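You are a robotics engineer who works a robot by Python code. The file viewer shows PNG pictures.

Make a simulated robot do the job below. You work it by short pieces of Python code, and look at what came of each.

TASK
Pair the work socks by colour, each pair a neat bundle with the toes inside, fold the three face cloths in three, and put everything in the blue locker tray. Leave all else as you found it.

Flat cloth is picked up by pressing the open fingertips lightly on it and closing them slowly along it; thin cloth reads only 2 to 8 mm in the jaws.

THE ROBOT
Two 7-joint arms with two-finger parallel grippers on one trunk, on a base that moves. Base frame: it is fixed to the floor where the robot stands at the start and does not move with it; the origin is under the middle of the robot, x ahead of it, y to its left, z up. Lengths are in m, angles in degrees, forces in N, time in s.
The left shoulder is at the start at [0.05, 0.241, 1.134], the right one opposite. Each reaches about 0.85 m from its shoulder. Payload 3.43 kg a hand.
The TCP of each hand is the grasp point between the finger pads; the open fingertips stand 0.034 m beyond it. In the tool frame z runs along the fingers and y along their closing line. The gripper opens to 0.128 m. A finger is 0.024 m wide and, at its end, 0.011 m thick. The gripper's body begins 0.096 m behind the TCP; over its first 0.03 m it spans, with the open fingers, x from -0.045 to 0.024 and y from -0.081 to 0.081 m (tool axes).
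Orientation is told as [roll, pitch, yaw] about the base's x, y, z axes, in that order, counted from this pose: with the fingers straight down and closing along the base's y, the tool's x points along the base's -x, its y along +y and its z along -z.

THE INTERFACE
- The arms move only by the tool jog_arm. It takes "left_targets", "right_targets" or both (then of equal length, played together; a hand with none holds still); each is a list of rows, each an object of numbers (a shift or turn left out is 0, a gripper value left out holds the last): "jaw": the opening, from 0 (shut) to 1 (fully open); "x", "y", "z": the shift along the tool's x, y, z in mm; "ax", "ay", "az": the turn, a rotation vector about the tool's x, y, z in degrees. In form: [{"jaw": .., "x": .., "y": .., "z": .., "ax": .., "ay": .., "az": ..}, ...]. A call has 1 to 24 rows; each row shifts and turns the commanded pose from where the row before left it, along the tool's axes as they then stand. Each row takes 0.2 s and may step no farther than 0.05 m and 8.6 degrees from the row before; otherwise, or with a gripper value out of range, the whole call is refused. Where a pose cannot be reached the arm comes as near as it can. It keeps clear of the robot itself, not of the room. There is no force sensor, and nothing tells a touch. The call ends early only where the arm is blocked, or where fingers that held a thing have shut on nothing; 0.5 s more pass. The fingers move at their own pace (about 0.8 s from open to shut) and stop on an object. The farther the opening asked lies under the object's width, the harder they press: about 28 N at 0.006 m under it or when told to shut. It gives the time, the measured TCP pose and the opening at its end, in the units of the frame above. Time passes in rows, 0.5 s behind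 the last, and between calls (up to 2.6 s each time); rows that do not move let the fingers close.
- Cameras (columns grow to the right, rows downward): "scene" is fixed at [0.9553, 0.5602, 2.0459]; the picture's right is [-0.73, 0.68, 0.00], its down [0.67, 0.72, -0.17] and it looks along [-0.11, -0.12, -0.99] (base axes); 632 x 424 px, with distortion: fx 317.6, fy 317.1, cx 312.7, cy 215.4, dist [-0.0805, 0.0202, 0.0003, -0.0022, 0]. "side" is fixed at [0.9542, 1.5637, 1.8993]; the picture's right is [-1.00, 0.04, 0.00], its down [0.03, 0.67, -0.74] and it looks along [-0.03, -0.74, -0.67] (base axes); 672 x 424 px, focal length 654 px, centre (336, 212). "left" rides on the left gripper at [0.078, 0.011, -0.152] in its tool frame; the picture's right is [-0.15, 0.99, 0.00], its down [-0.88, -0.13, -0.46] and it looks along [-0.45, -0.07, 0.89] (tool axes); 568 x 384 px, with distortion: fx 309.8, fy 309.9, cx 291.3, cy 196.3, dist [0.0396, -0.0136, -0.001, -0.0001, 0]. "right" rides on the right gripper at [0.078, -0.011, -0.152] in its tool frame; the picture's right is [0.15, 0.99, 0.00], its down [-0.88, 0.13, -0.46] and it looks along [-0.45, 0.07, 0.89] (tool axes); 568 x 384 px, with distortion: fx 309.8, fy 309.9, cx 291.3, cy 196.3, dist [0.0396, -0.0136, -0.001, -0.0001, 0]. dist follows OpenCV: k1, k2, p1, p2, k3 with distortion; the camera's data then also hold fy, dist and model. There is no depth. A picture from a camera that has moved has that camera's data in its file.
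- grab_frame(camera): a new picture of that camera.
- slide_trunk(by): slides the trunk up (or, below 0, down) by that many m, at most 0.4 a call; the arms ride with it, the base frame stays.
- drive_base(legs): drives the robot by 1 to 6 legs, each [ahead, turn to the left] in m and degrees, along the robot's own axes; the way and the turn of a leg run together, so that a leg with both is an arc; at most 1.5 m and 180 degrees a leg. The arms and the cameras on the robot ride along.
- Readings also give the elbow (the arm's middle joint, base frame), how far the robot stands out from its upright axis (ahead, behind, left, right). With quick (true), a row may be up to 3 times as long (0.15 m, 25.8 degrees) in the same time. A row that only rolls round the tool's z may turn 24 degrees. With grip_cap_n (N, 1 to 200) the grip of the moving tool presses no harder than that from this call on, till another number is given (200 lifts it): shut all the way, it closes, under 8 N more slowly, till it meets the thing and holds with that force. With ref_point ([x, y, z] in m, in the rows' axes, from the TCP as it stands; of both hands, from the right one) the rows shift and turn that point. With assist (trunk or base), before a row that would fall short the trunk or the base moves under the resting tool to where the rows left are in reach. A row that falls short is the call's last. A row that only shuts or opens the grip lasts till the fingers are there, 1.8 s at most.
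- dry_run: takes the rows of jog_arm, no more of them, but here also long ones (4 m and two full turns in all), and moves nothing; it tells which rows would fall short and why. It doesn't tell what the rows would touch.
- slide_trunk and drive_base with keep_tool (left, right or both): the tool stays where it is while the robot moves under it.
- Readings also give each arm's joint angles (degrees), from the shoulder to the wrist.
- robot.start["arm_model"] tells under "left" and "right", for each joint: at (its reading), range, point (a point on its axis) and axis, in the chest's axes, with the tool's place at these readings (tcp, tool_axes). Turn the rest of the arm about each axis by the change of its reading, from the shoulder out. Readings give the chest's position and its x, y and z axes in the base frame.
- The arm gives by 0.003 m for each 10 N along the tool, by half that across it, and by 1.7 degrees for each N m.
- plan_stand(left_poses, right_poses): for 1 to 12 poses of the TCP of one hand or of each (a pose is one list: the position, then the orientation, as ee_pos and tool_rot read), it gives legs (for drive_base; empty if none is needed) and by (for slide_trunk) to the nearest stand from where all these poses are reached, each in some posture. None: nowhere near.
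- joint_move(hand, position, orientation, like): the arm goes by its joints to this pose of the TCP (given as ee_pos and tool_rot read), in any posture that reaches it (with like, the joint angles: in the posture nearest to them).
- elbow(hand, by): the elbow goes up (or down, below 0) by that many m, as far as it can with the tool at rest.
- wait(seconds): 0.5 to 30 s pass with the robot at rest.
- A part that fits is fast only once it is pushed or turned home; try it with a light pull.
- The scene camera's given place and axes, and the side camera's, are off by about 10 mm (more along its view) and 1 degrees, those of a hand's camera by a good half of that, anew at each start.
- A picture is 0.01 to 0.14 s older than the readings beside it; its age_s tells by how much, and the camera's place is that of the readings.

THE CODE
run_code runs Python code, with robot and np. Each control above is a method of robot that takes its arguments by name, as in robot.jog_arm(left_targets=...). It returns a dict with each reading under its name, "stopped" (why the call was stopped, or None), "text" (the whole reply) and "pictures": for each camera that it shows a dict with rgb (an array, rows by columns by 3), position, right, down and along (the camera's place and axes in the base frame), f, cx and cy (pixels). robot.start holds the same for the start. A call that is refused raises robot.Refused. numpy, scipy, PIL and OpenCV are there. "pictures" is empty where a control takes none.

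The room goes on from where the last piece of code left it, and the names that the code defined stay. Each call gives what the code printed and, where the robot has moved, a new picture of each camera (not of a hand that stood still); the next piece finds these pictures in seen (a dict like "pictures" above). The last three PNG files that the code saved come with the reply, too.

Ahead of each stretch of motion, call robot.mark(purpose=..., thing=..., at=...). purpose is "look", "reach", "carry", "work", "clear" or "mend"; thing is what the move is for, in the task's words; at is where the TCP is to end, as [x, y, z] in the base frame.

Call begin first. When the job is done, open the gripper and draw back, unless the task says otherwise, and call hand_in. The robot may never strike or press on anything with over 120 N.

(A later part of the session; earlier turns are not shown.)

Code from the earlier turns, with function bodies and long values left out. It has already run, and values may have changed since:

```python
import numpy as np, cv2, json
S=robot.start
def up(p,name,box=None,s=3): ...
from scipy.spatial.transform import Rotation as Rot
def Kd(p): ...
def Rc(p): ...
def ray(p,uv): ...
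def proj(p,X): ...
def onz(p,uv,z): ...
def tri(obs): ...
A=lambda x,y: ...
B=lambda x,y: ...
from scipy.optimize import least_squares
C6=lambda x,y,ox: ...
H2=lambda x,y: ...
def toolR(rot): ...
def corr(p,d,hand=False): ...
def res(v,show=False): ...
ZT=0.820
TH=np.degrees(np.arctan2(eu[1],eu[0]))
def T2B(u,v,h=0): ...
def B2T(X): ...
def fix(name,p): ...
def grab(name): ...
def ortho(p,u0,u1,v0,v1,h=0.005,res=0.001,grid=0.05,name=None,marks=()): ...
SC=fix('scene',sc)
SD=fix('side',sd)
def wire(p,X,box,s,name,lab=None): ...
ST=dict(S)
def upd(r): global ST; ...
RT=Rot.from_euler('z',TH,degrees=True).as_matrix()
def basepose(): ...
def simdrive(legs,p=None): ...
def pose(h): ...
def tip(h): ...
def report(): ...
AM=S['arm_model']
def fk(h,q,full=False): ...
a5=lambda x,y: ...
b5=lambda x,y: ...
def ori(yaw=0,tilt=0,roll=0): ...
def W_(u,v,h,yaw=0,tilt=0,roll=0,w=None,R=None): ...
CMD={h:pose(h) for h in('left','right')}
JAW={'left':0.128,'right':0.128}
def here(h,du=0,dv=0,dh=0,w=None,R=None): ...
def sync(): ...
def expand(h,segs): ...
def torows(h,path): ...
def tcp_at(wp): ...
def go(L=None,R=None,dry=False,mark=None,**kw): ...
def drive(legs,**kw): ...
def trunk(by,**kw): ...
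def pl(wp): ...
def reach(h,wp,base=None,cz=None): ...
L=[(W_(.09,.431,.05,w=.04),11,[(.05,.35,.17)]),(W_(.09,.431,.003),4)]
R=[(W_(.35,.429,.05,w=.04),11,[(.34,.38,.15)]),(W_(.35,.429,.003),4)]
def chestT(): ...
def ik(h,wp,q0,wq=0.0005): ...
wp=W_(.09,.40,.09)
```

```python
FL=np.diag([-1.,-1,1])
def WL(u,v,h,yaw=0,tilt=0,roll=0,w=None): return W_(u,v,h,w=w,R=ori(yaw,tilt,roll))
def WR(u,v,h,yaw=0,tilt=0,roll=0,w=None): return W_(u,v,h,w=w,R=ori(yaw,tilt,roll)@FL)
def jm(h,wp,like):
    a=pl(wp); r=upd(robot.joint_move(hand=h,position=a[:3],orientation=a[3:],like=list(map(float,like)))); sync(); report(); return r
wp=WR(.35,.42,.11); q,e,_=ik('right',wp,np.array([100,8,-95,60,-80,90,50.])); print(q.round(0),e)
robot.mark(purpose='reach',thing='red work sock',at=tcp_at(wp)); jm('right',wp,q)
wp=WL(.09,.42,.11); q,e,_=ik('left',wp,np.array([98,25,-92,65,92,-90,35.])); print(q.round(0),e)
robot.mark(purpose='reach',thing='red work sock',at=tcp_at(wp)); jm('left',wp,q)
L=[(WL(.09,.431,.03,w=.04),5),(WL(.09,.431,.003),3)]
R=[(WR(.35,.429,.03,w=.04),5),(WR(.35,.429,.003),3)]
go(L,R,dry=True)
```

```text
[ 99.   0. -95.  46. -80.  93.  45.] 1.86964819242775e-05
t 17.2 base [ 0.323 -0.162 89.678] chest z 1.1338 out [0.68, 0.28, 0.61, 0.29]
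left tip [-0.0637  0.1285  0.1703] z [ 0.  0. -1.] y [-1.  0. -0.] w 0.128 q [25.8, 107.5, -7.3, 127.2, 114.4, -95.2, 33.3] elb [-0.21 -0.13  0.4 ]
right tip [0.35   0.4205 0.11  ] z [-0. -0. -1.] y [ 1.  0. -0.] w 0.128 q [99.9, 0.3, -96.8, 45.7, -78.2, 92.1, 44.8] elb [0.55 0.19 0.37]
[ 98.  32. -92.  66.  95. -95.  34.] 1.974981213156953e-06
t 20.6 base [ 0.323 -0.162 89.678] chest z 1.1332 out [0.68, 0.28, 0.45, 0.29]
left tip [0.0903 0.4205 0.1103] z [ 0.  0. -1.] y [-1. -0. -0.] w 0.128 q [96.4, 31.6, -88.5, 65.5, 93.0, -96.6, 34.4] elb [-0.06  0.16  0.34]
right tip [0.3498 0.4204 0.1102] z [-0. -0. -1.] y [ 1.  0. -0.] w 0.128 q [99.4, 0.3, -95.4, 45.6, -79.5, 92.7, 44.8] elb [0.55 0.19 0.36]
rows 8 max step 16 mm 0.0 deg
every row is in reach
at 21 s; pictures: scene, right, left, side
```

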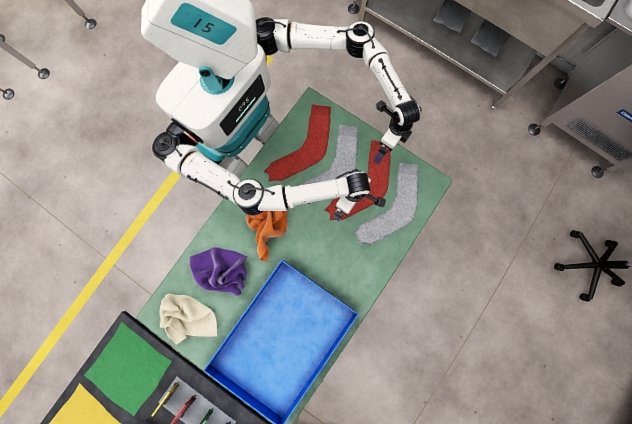

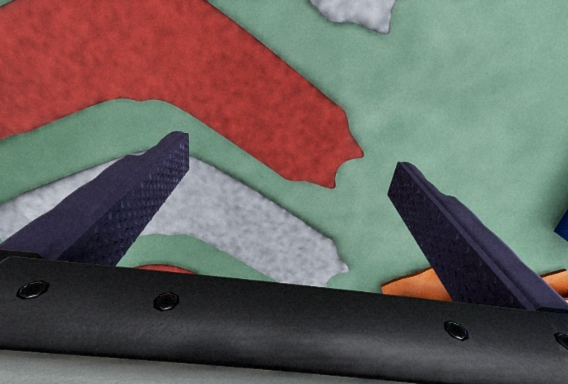

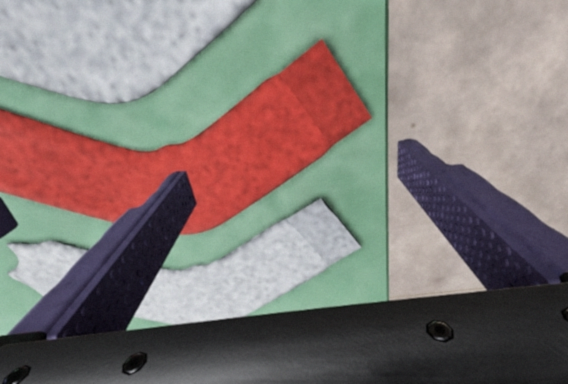

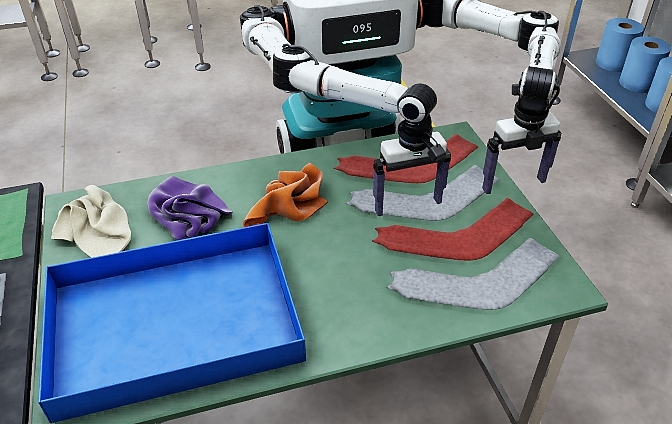

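```python
PH={'r1':seen['right'],'l1':seen['left']}
go(L,R,mark=('reach','red work sock'))
```

```text
rows 8 max step 16 mm 0.0 deg
  left tip [0.0897 0.4299 0.0028] err mm [-0.4 -1.  -0.2] deg 0.2 w 0.04
  right tip [0.3504 0.4287 0.0033] err mm [ 0.5 -0.2  0.3] deg 0.5 w 0.04
at 23 s; pictures: scene, right, left, side
```

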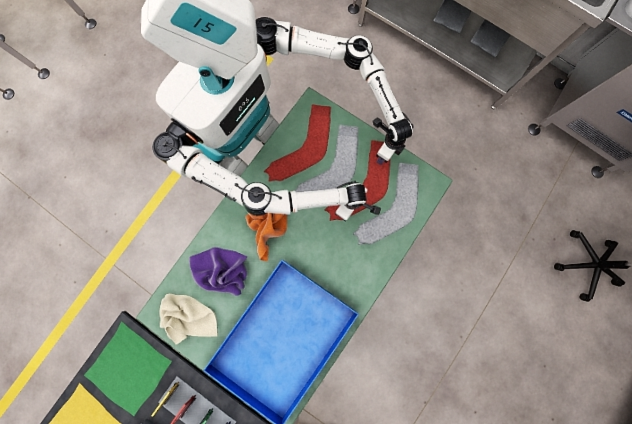

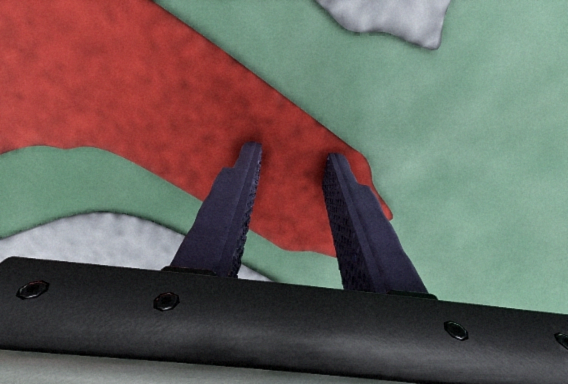

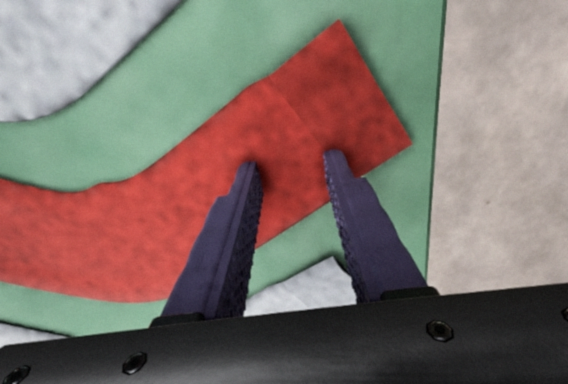

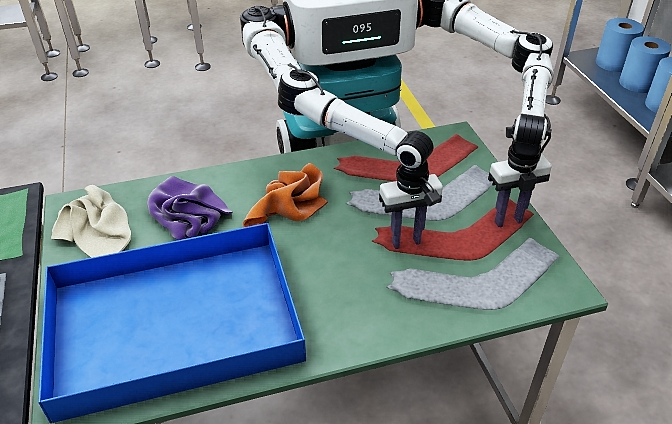

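```python
L=[(WL(.09,.431,.001),1),(WL(.103,.431,.001,w=0),8),(None,2)]
R=[(WR(.35,.429,.001),1),(WR(.337,.429,.001,w=0),8),(None,2)]
go(L,R,mark=('reach','red work sock'))
```

```text
rows 11 max step 2 mm 0.0 deg
  left tip [0.1022 0.4306 0.0025] err mm [-0.9 -0.5  1.5] deg 0.2 w 0.0038
  right tip [0.3379 0.4292 0.0031] err mm [0.8 0.1 2.1] deg 0.3 w 0.0042
at 25 s; pictures: scene, right, left, side
```

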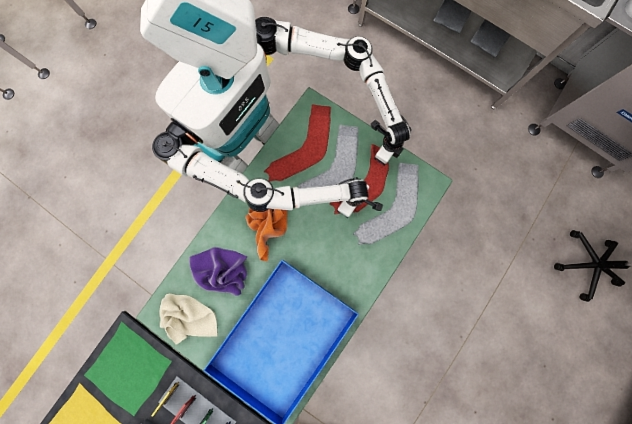

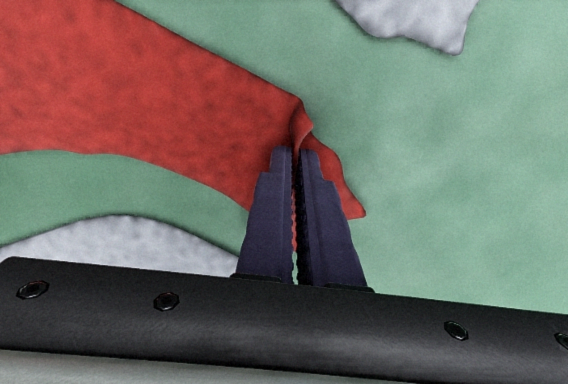

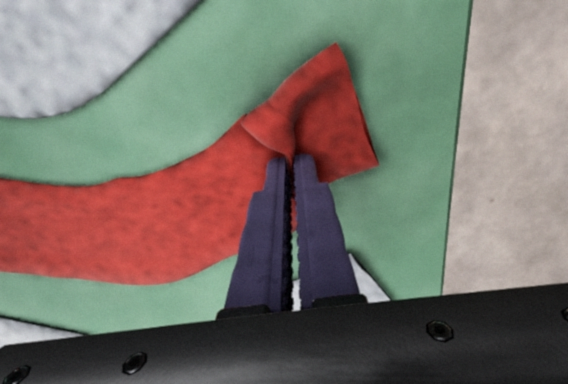

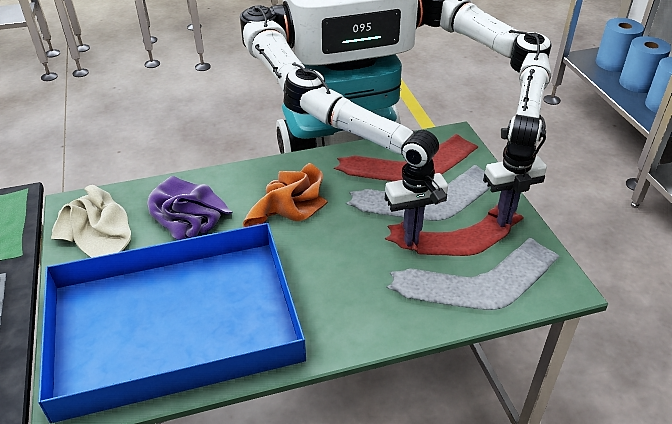

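```python
L=[(WL(.106,.39,.09),5,[(.103,.431,.07)]),(WL(.1125,.19,.075),8)]
R=[(WR(.344,.388,.09),5,[(.337,.429,.07)]),(WR(.3505,.188,.075),8)]
r=go(L+[(WL(.1125,.142,.012),4)],R+[(WR(.3505,.14,.012),4)],dry=True)
if 'every row' in r['text']: go(L,R,mark=('carry','red work sock'))
```

```text
rows 17 max step 25 mm 0.0 deg
every row is in reach
rows 13 max step 25 mm 0.0 deg
  left tip [0.1111 0.1889 0.0741] err mm [-1.3 -1.  -0.9] deg 0.2 w 0.0038
  right tip [0.35   0.1882 0.0745] err mm [-0.6 -0.  -0.5] deg 0.3 w 0.0042
at 28 s; pictures: scene, right, left, side
```

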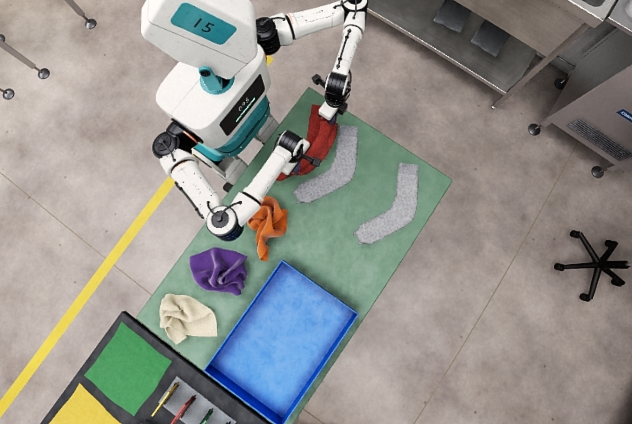

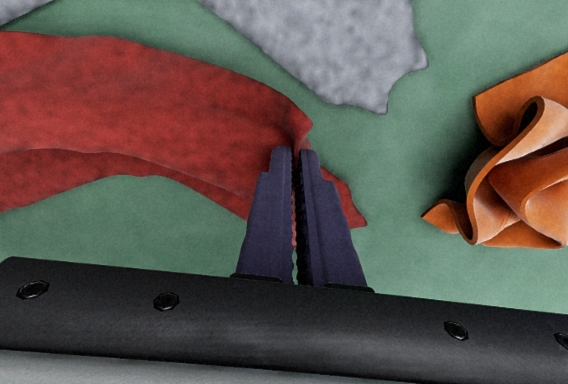

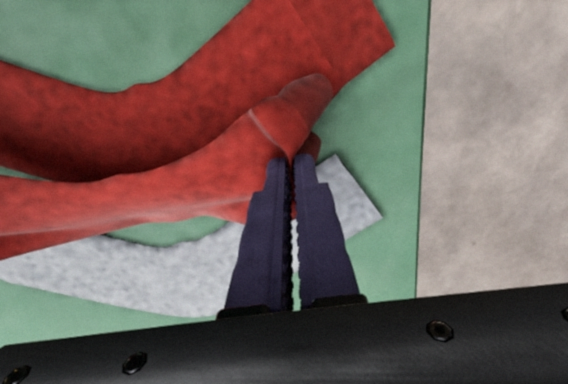

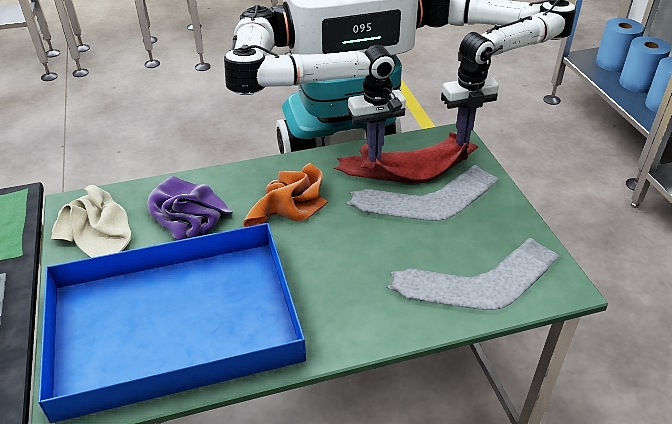

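```python
up(seen['side'],'a.png',(320,100,500,200),8)
up(seen['scene'],'b.png',(260,90,370,200),8)
```

```text
at 28 s; pictures: a.png, b.png
```

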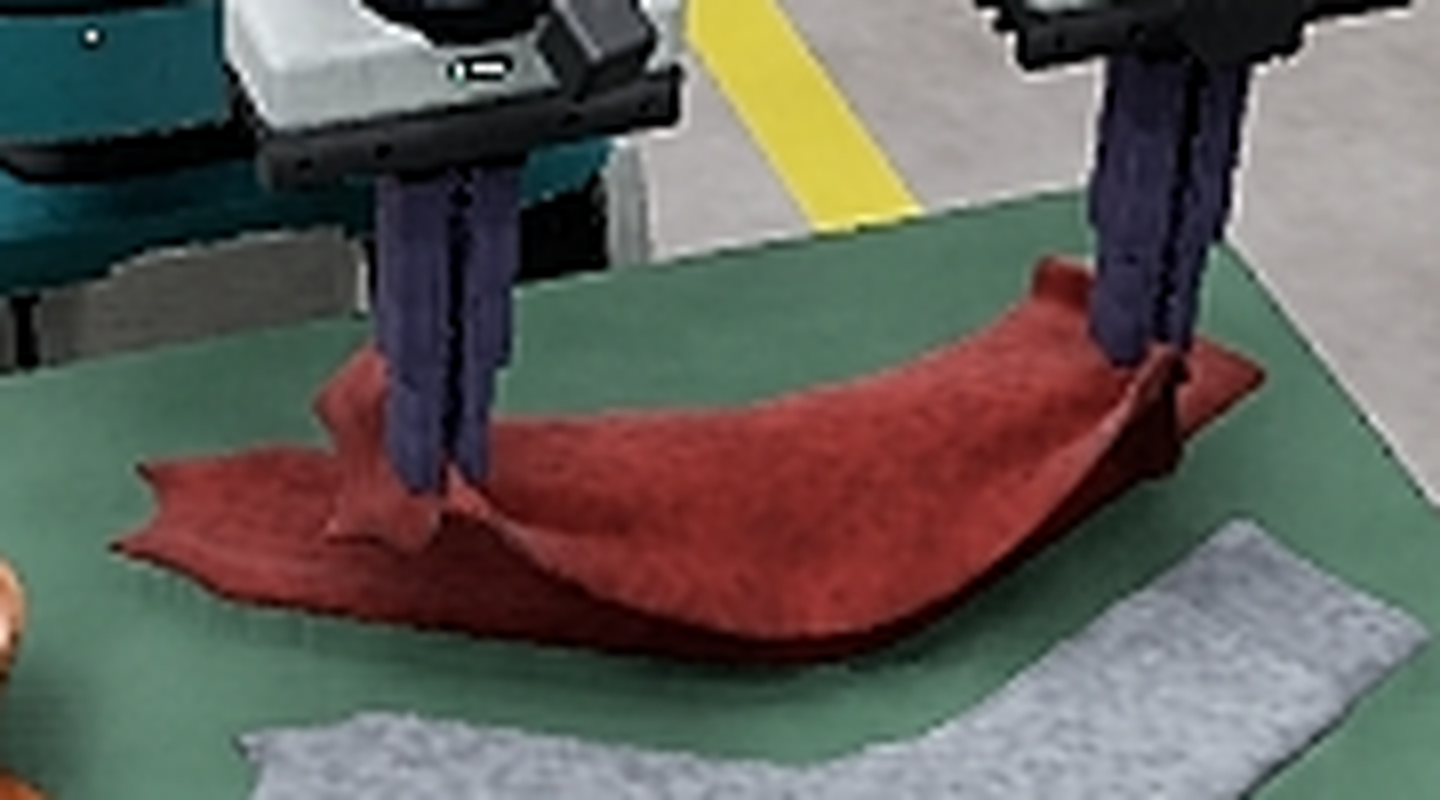

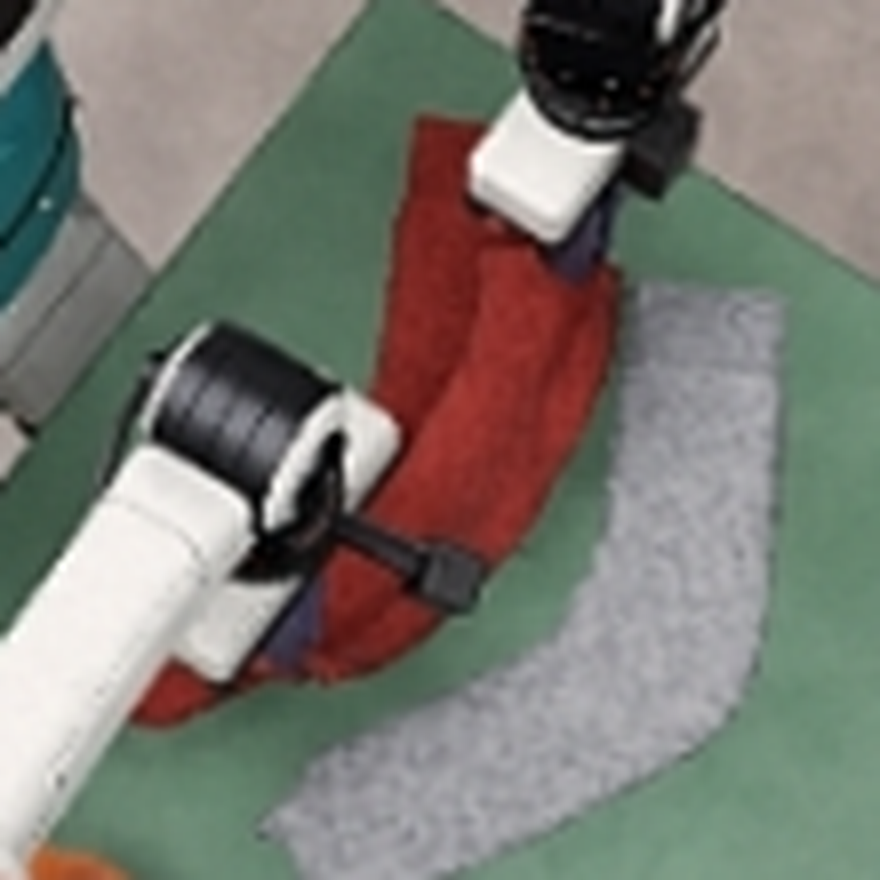

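```python
L=[(WL(.095,.165,.058,roll=18),4),(WL(.1195,.144,.02,roll=10),4),(WL(.1195,.142,.010),3)]
R=[(WR(.333,.166,.075),4),(WR(.350,.148,.052,roll=-8),4),(WR(.3435,.140,.010),3)]
r=go(L,R,dry=True)
if 'every row' in r['text']: go(L,R,mark=('carry','red work sock'))
```

```text
rows 11 max step 14 mm 4.5 deg
every row is in reach
rows 11 max step 14 mm 4.5 deg
  left tip [0.1183 0.142  0.0089] err mm [-1.1  0.1 -1.1] deg 0.3 w 0.0038
  right tip [0.3431 0.1396 0.01  ] err mm [-0.4 -0.5  0. ] deg 0.2 w 0.0042
at 31 s; pictures: scene, right, left, side
```

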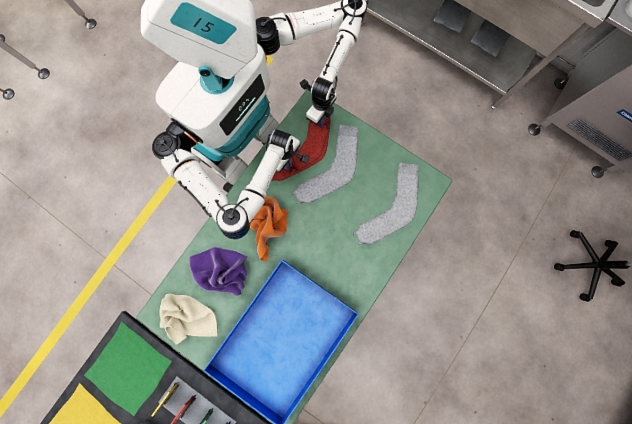

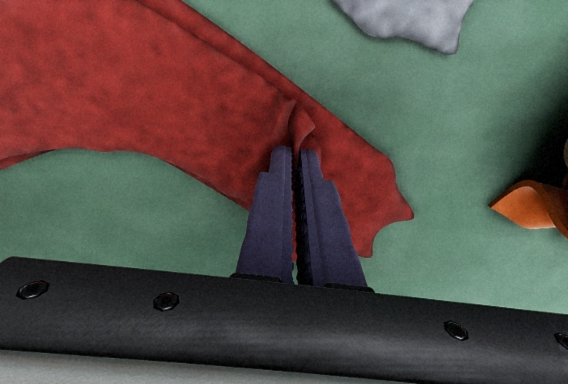

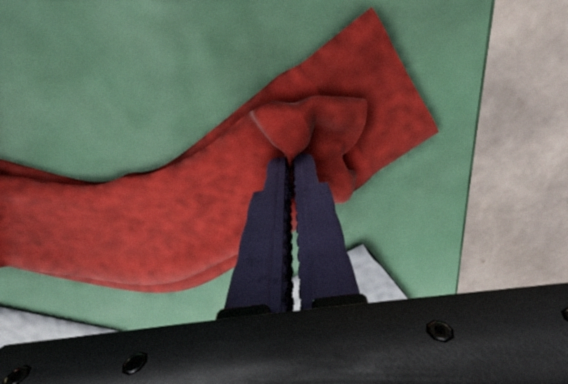

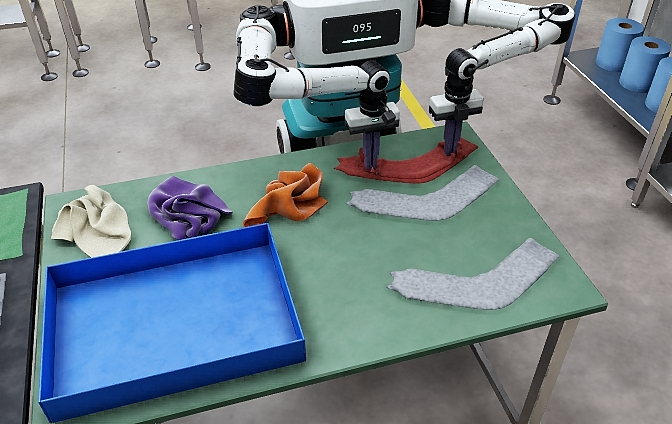

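```python
up(seen['side'],'a.png',(320,100,500,200),8)
up(seen['left'],'b.png',(180,0,460,260),4)
up(seen['right'],'c.png',(180,40,460,300),4)
```

```text
at 31 s; pictures: a.png, b.png, c.png
```

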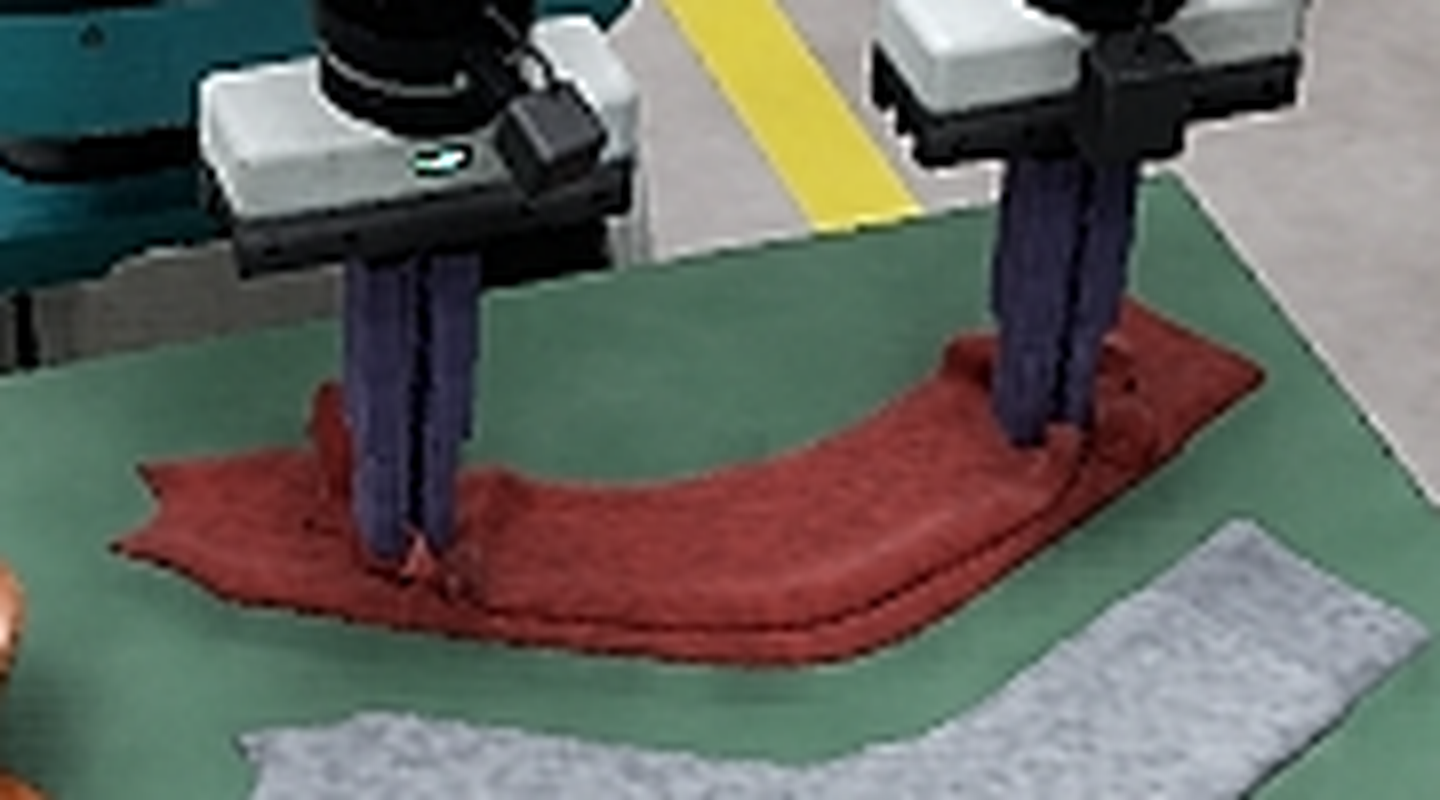

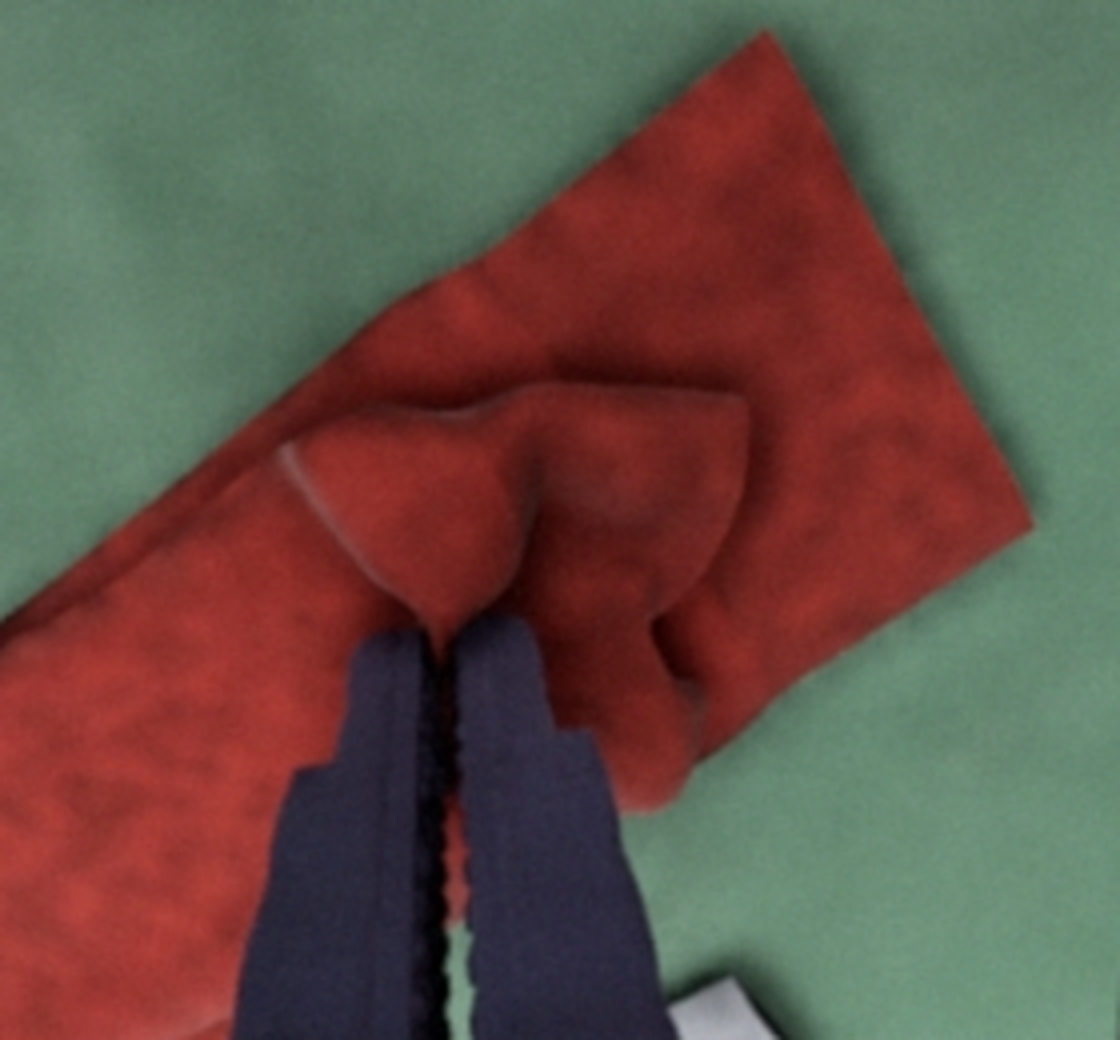

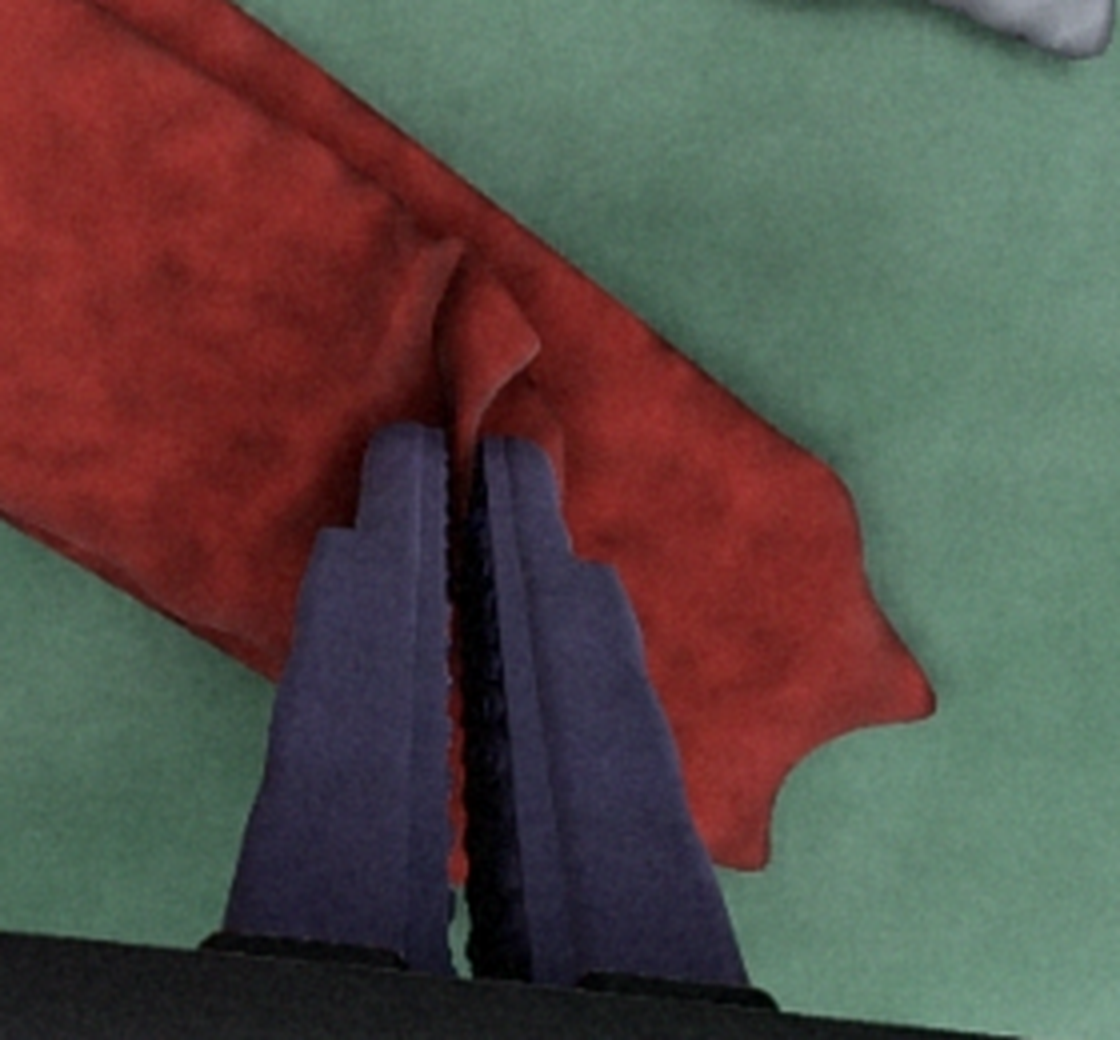

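```python
L=[(WL(.1195,.142,.008),1),(WL(.0885,.134,.008,w=.066),7),(None,1),(WL(.085,.134,.07),3)]
R=[(WR(.3435,.140,.007),1),(WR(.3745,.132,.007,w=.066),7),(None,1),(WR(.378,.132,.07),3)]
go(L,R,mark=('clear','red work sock'))
up(seen['side'],'a.png',(320,100,500,200),8)
```

```text
rows 12 max step 21 mm 0.0 deg
  left tip [0.0836 0.1333 0.0697] err mm [-1.4 -0.9 -0.3] deg 0.2 w 0.0662
  right tip [0.3775 0.1322 0.0699] err mm [-0.5  0.2 -0.1] deg 0.2 w 0.0662
at 34 s; pictures: scene, right, left, side, a.png
```

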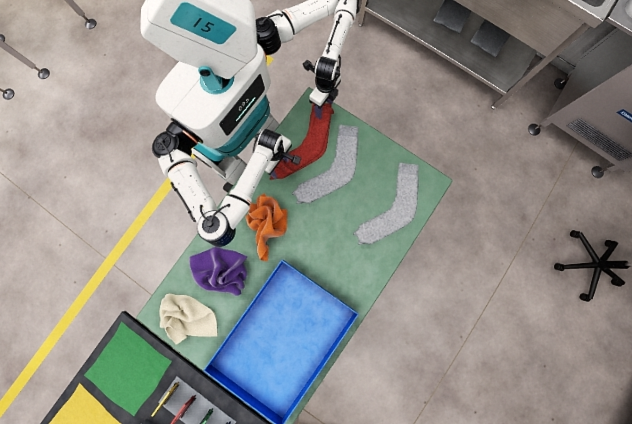

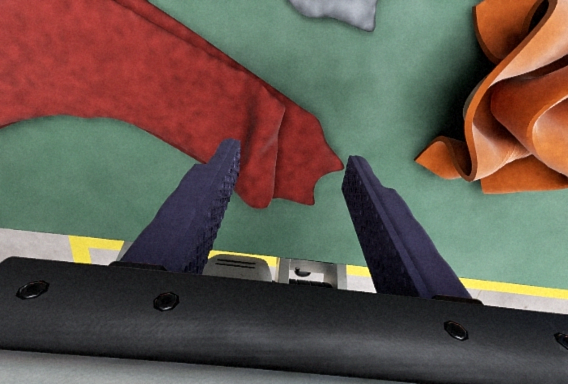

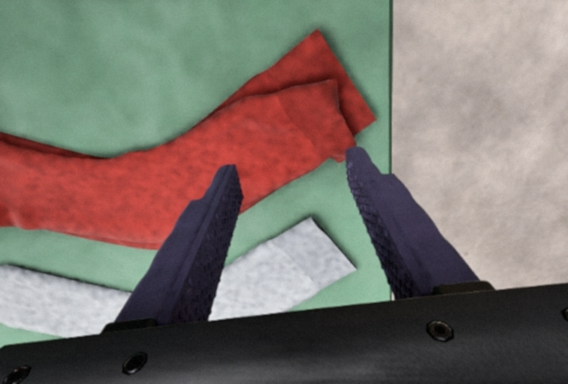

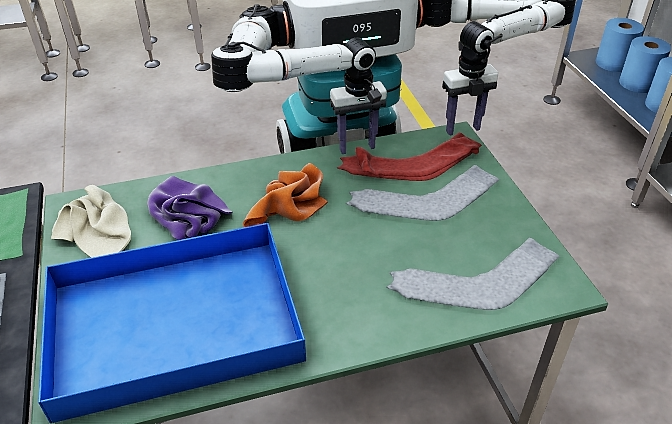

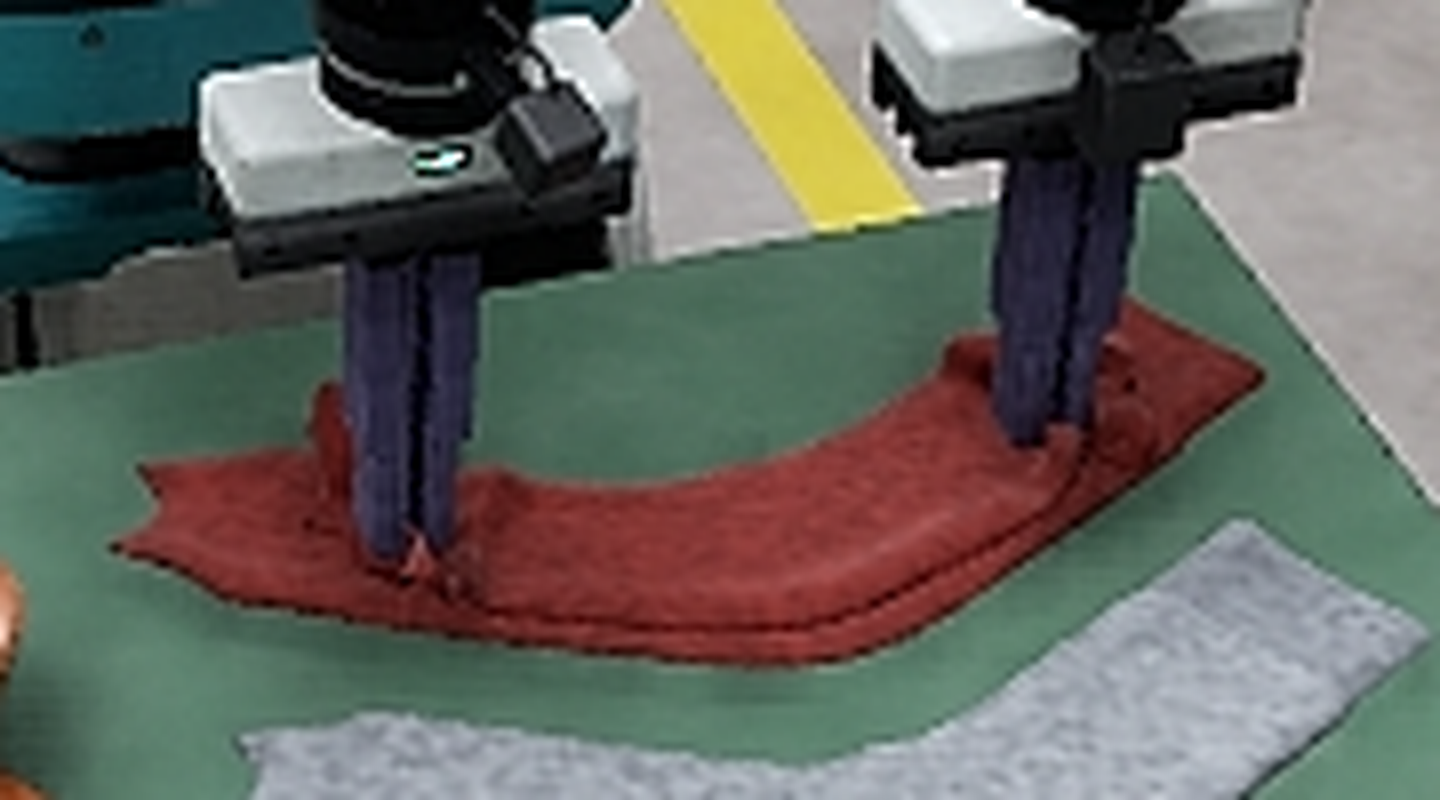

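```python
up(seen['side'],'a.png',(320,100,500,200),8)
ortho(fix('right',seen['right']),.2,.48,.03,.26,h=.012,res=.00025,grid=.02,name='b.png')
ortho(fix('left',seen['left']),-.01,.27,.03,.26,h=.012,res=.00025,grid=.02,name='c.png')
```

```text
at 34 s; pictures: a.png, b.png, c.png
```

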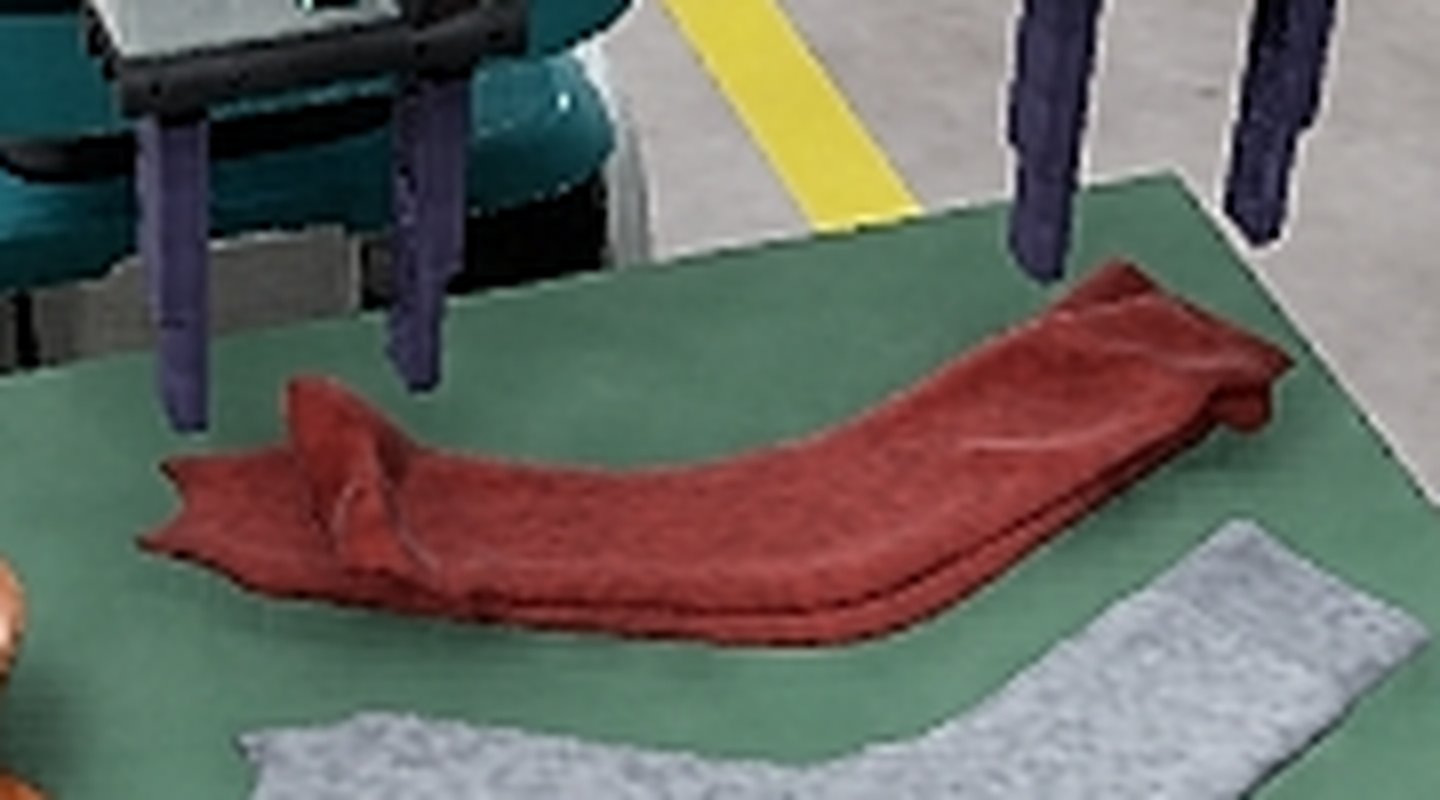

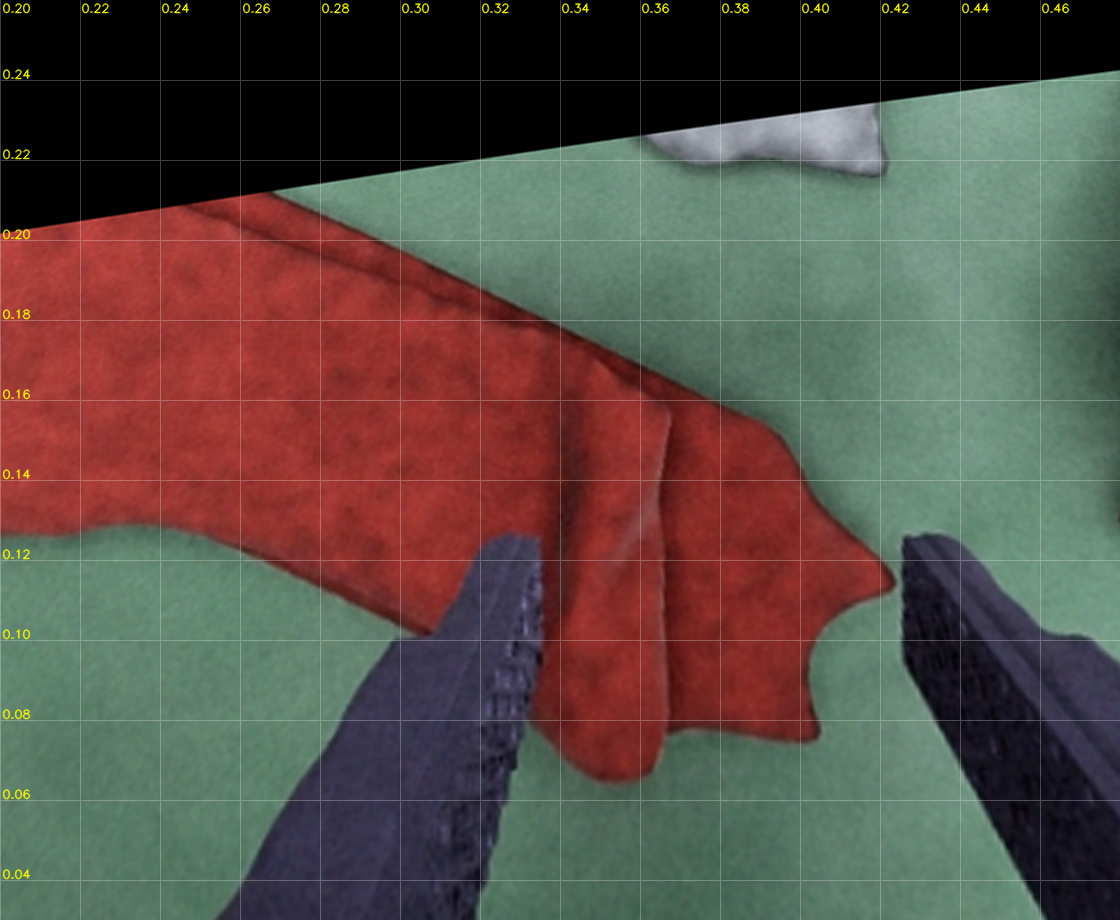

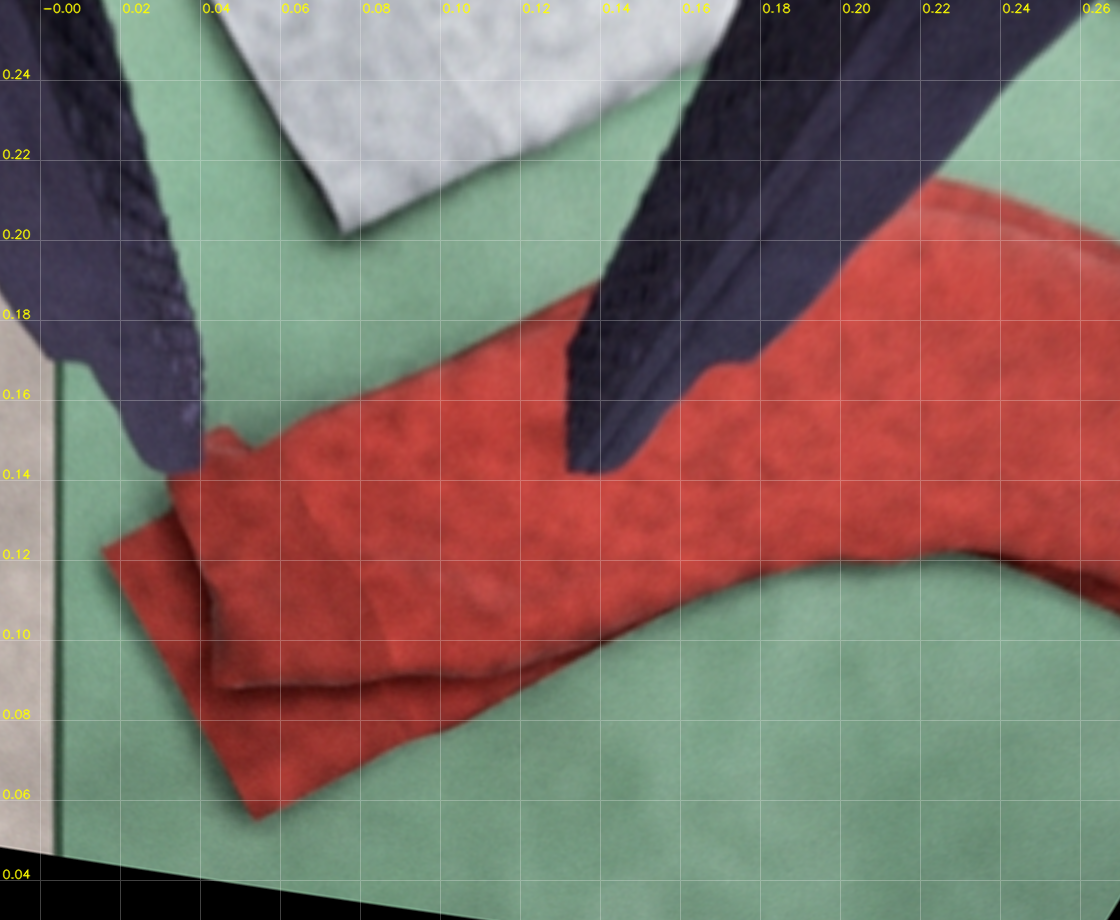

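```python
def dirv(yaw): return np.array([np.cos(np.radians(yaw)),np.sin(np.radians(yaw))])
c=np.array([.364,.121]); yw=-12; d=dirv(yw); c2=c-d*.026
R=[(WR(*c,.03,yw,w=.062),3),(WR(*c,.002,yw),3),(WR(*c2,.0015,yw,w=0),9),(None,2)]
L=[(WL(-.045,.08,.07,20,roll=-12,w=.05),8)]
r=go(L,R+[(WR(.195,.16,.03,8,roll=-15),7,[(.33,.13,.09),(.2,.16,.09)])],dry=True)
if 'every row' in r['text']: go(L,R,mark=('reach','red work socks, toes'))
up(grab('side'),'a.png',(320,100,500,200),8)
```

```text
rows 24 max step 30 mm 4.0 deg
right hand would fall short: row 23, 24 (row 23: the arm would meet the robot's body; short by 0.01 m and 1.0 degrees; no clear posture reaches the last pose from here; it does with the tool turned by [-5.0, 14.0, 0.0] degrees about the base axes; with assist the robot looks for a place from which the rows are in reach)
at 34 s; pictures: scene, side, a.png
```

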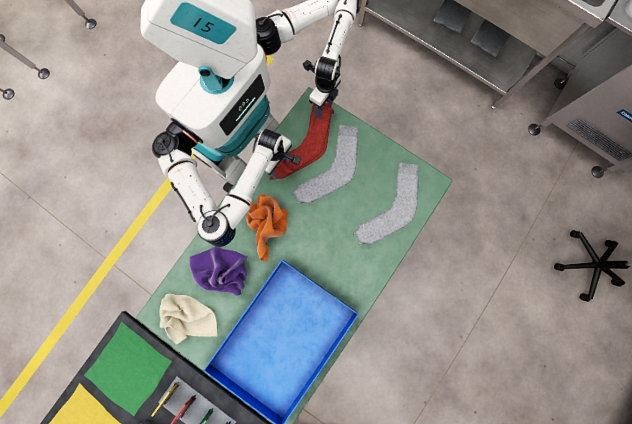

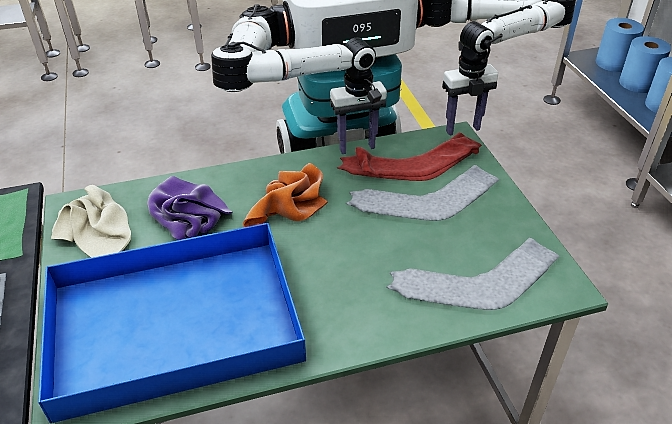

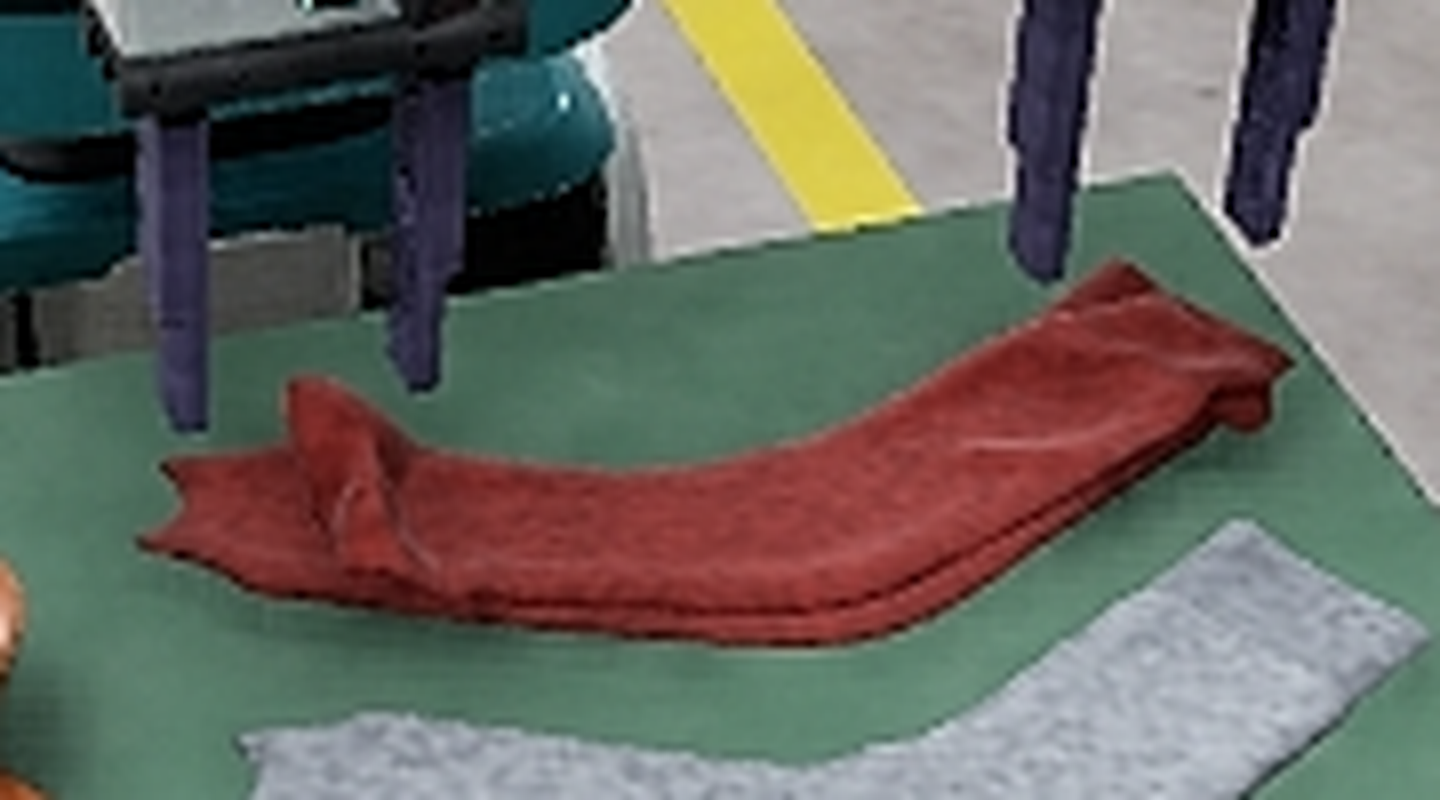

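```python
def hl(t): return 0.012*np.sin(np.radians(abs(t)))
cl=np.array([.064,.545]); yl,tl=25,20; cr=np.array([.388,.549]); yr,tr=-20,28
L=[(WL(*cl,.035,yl,tl,w=.032),12,[(.08,.3,.11),(.07,.5,.09)]),(WL(*cl,hl(tl)+.0005,yl,tl),3)]
R=[(WR(*cr,.035,yr,tr,w=.032),12,[(.38,.3,.11),(.385,.5,.09)]),(WR(*cr,hl(tr)+.0005,yr,tr),3)]
r=go(L,R,dry=True)
if 'every row' in r['text']: go(L,R,mark=('reach','grey work sock'))
```

```text
rows 15 max step 35 mm 2.9 deg
every row is in reach
rows 15 max step 35 mm 2.9 deg
  left tip [0.0632 0.5448 0.0065] err mm [-0.7 -0.4  1.8] deg 0.4 w 0.0323
  right tip [0.3885 0.5493 0.0082] err mm [0.4 0.1 1.9] deg 0.5 w 0.032
at 38 s; pictures: scene, right, left, side
```

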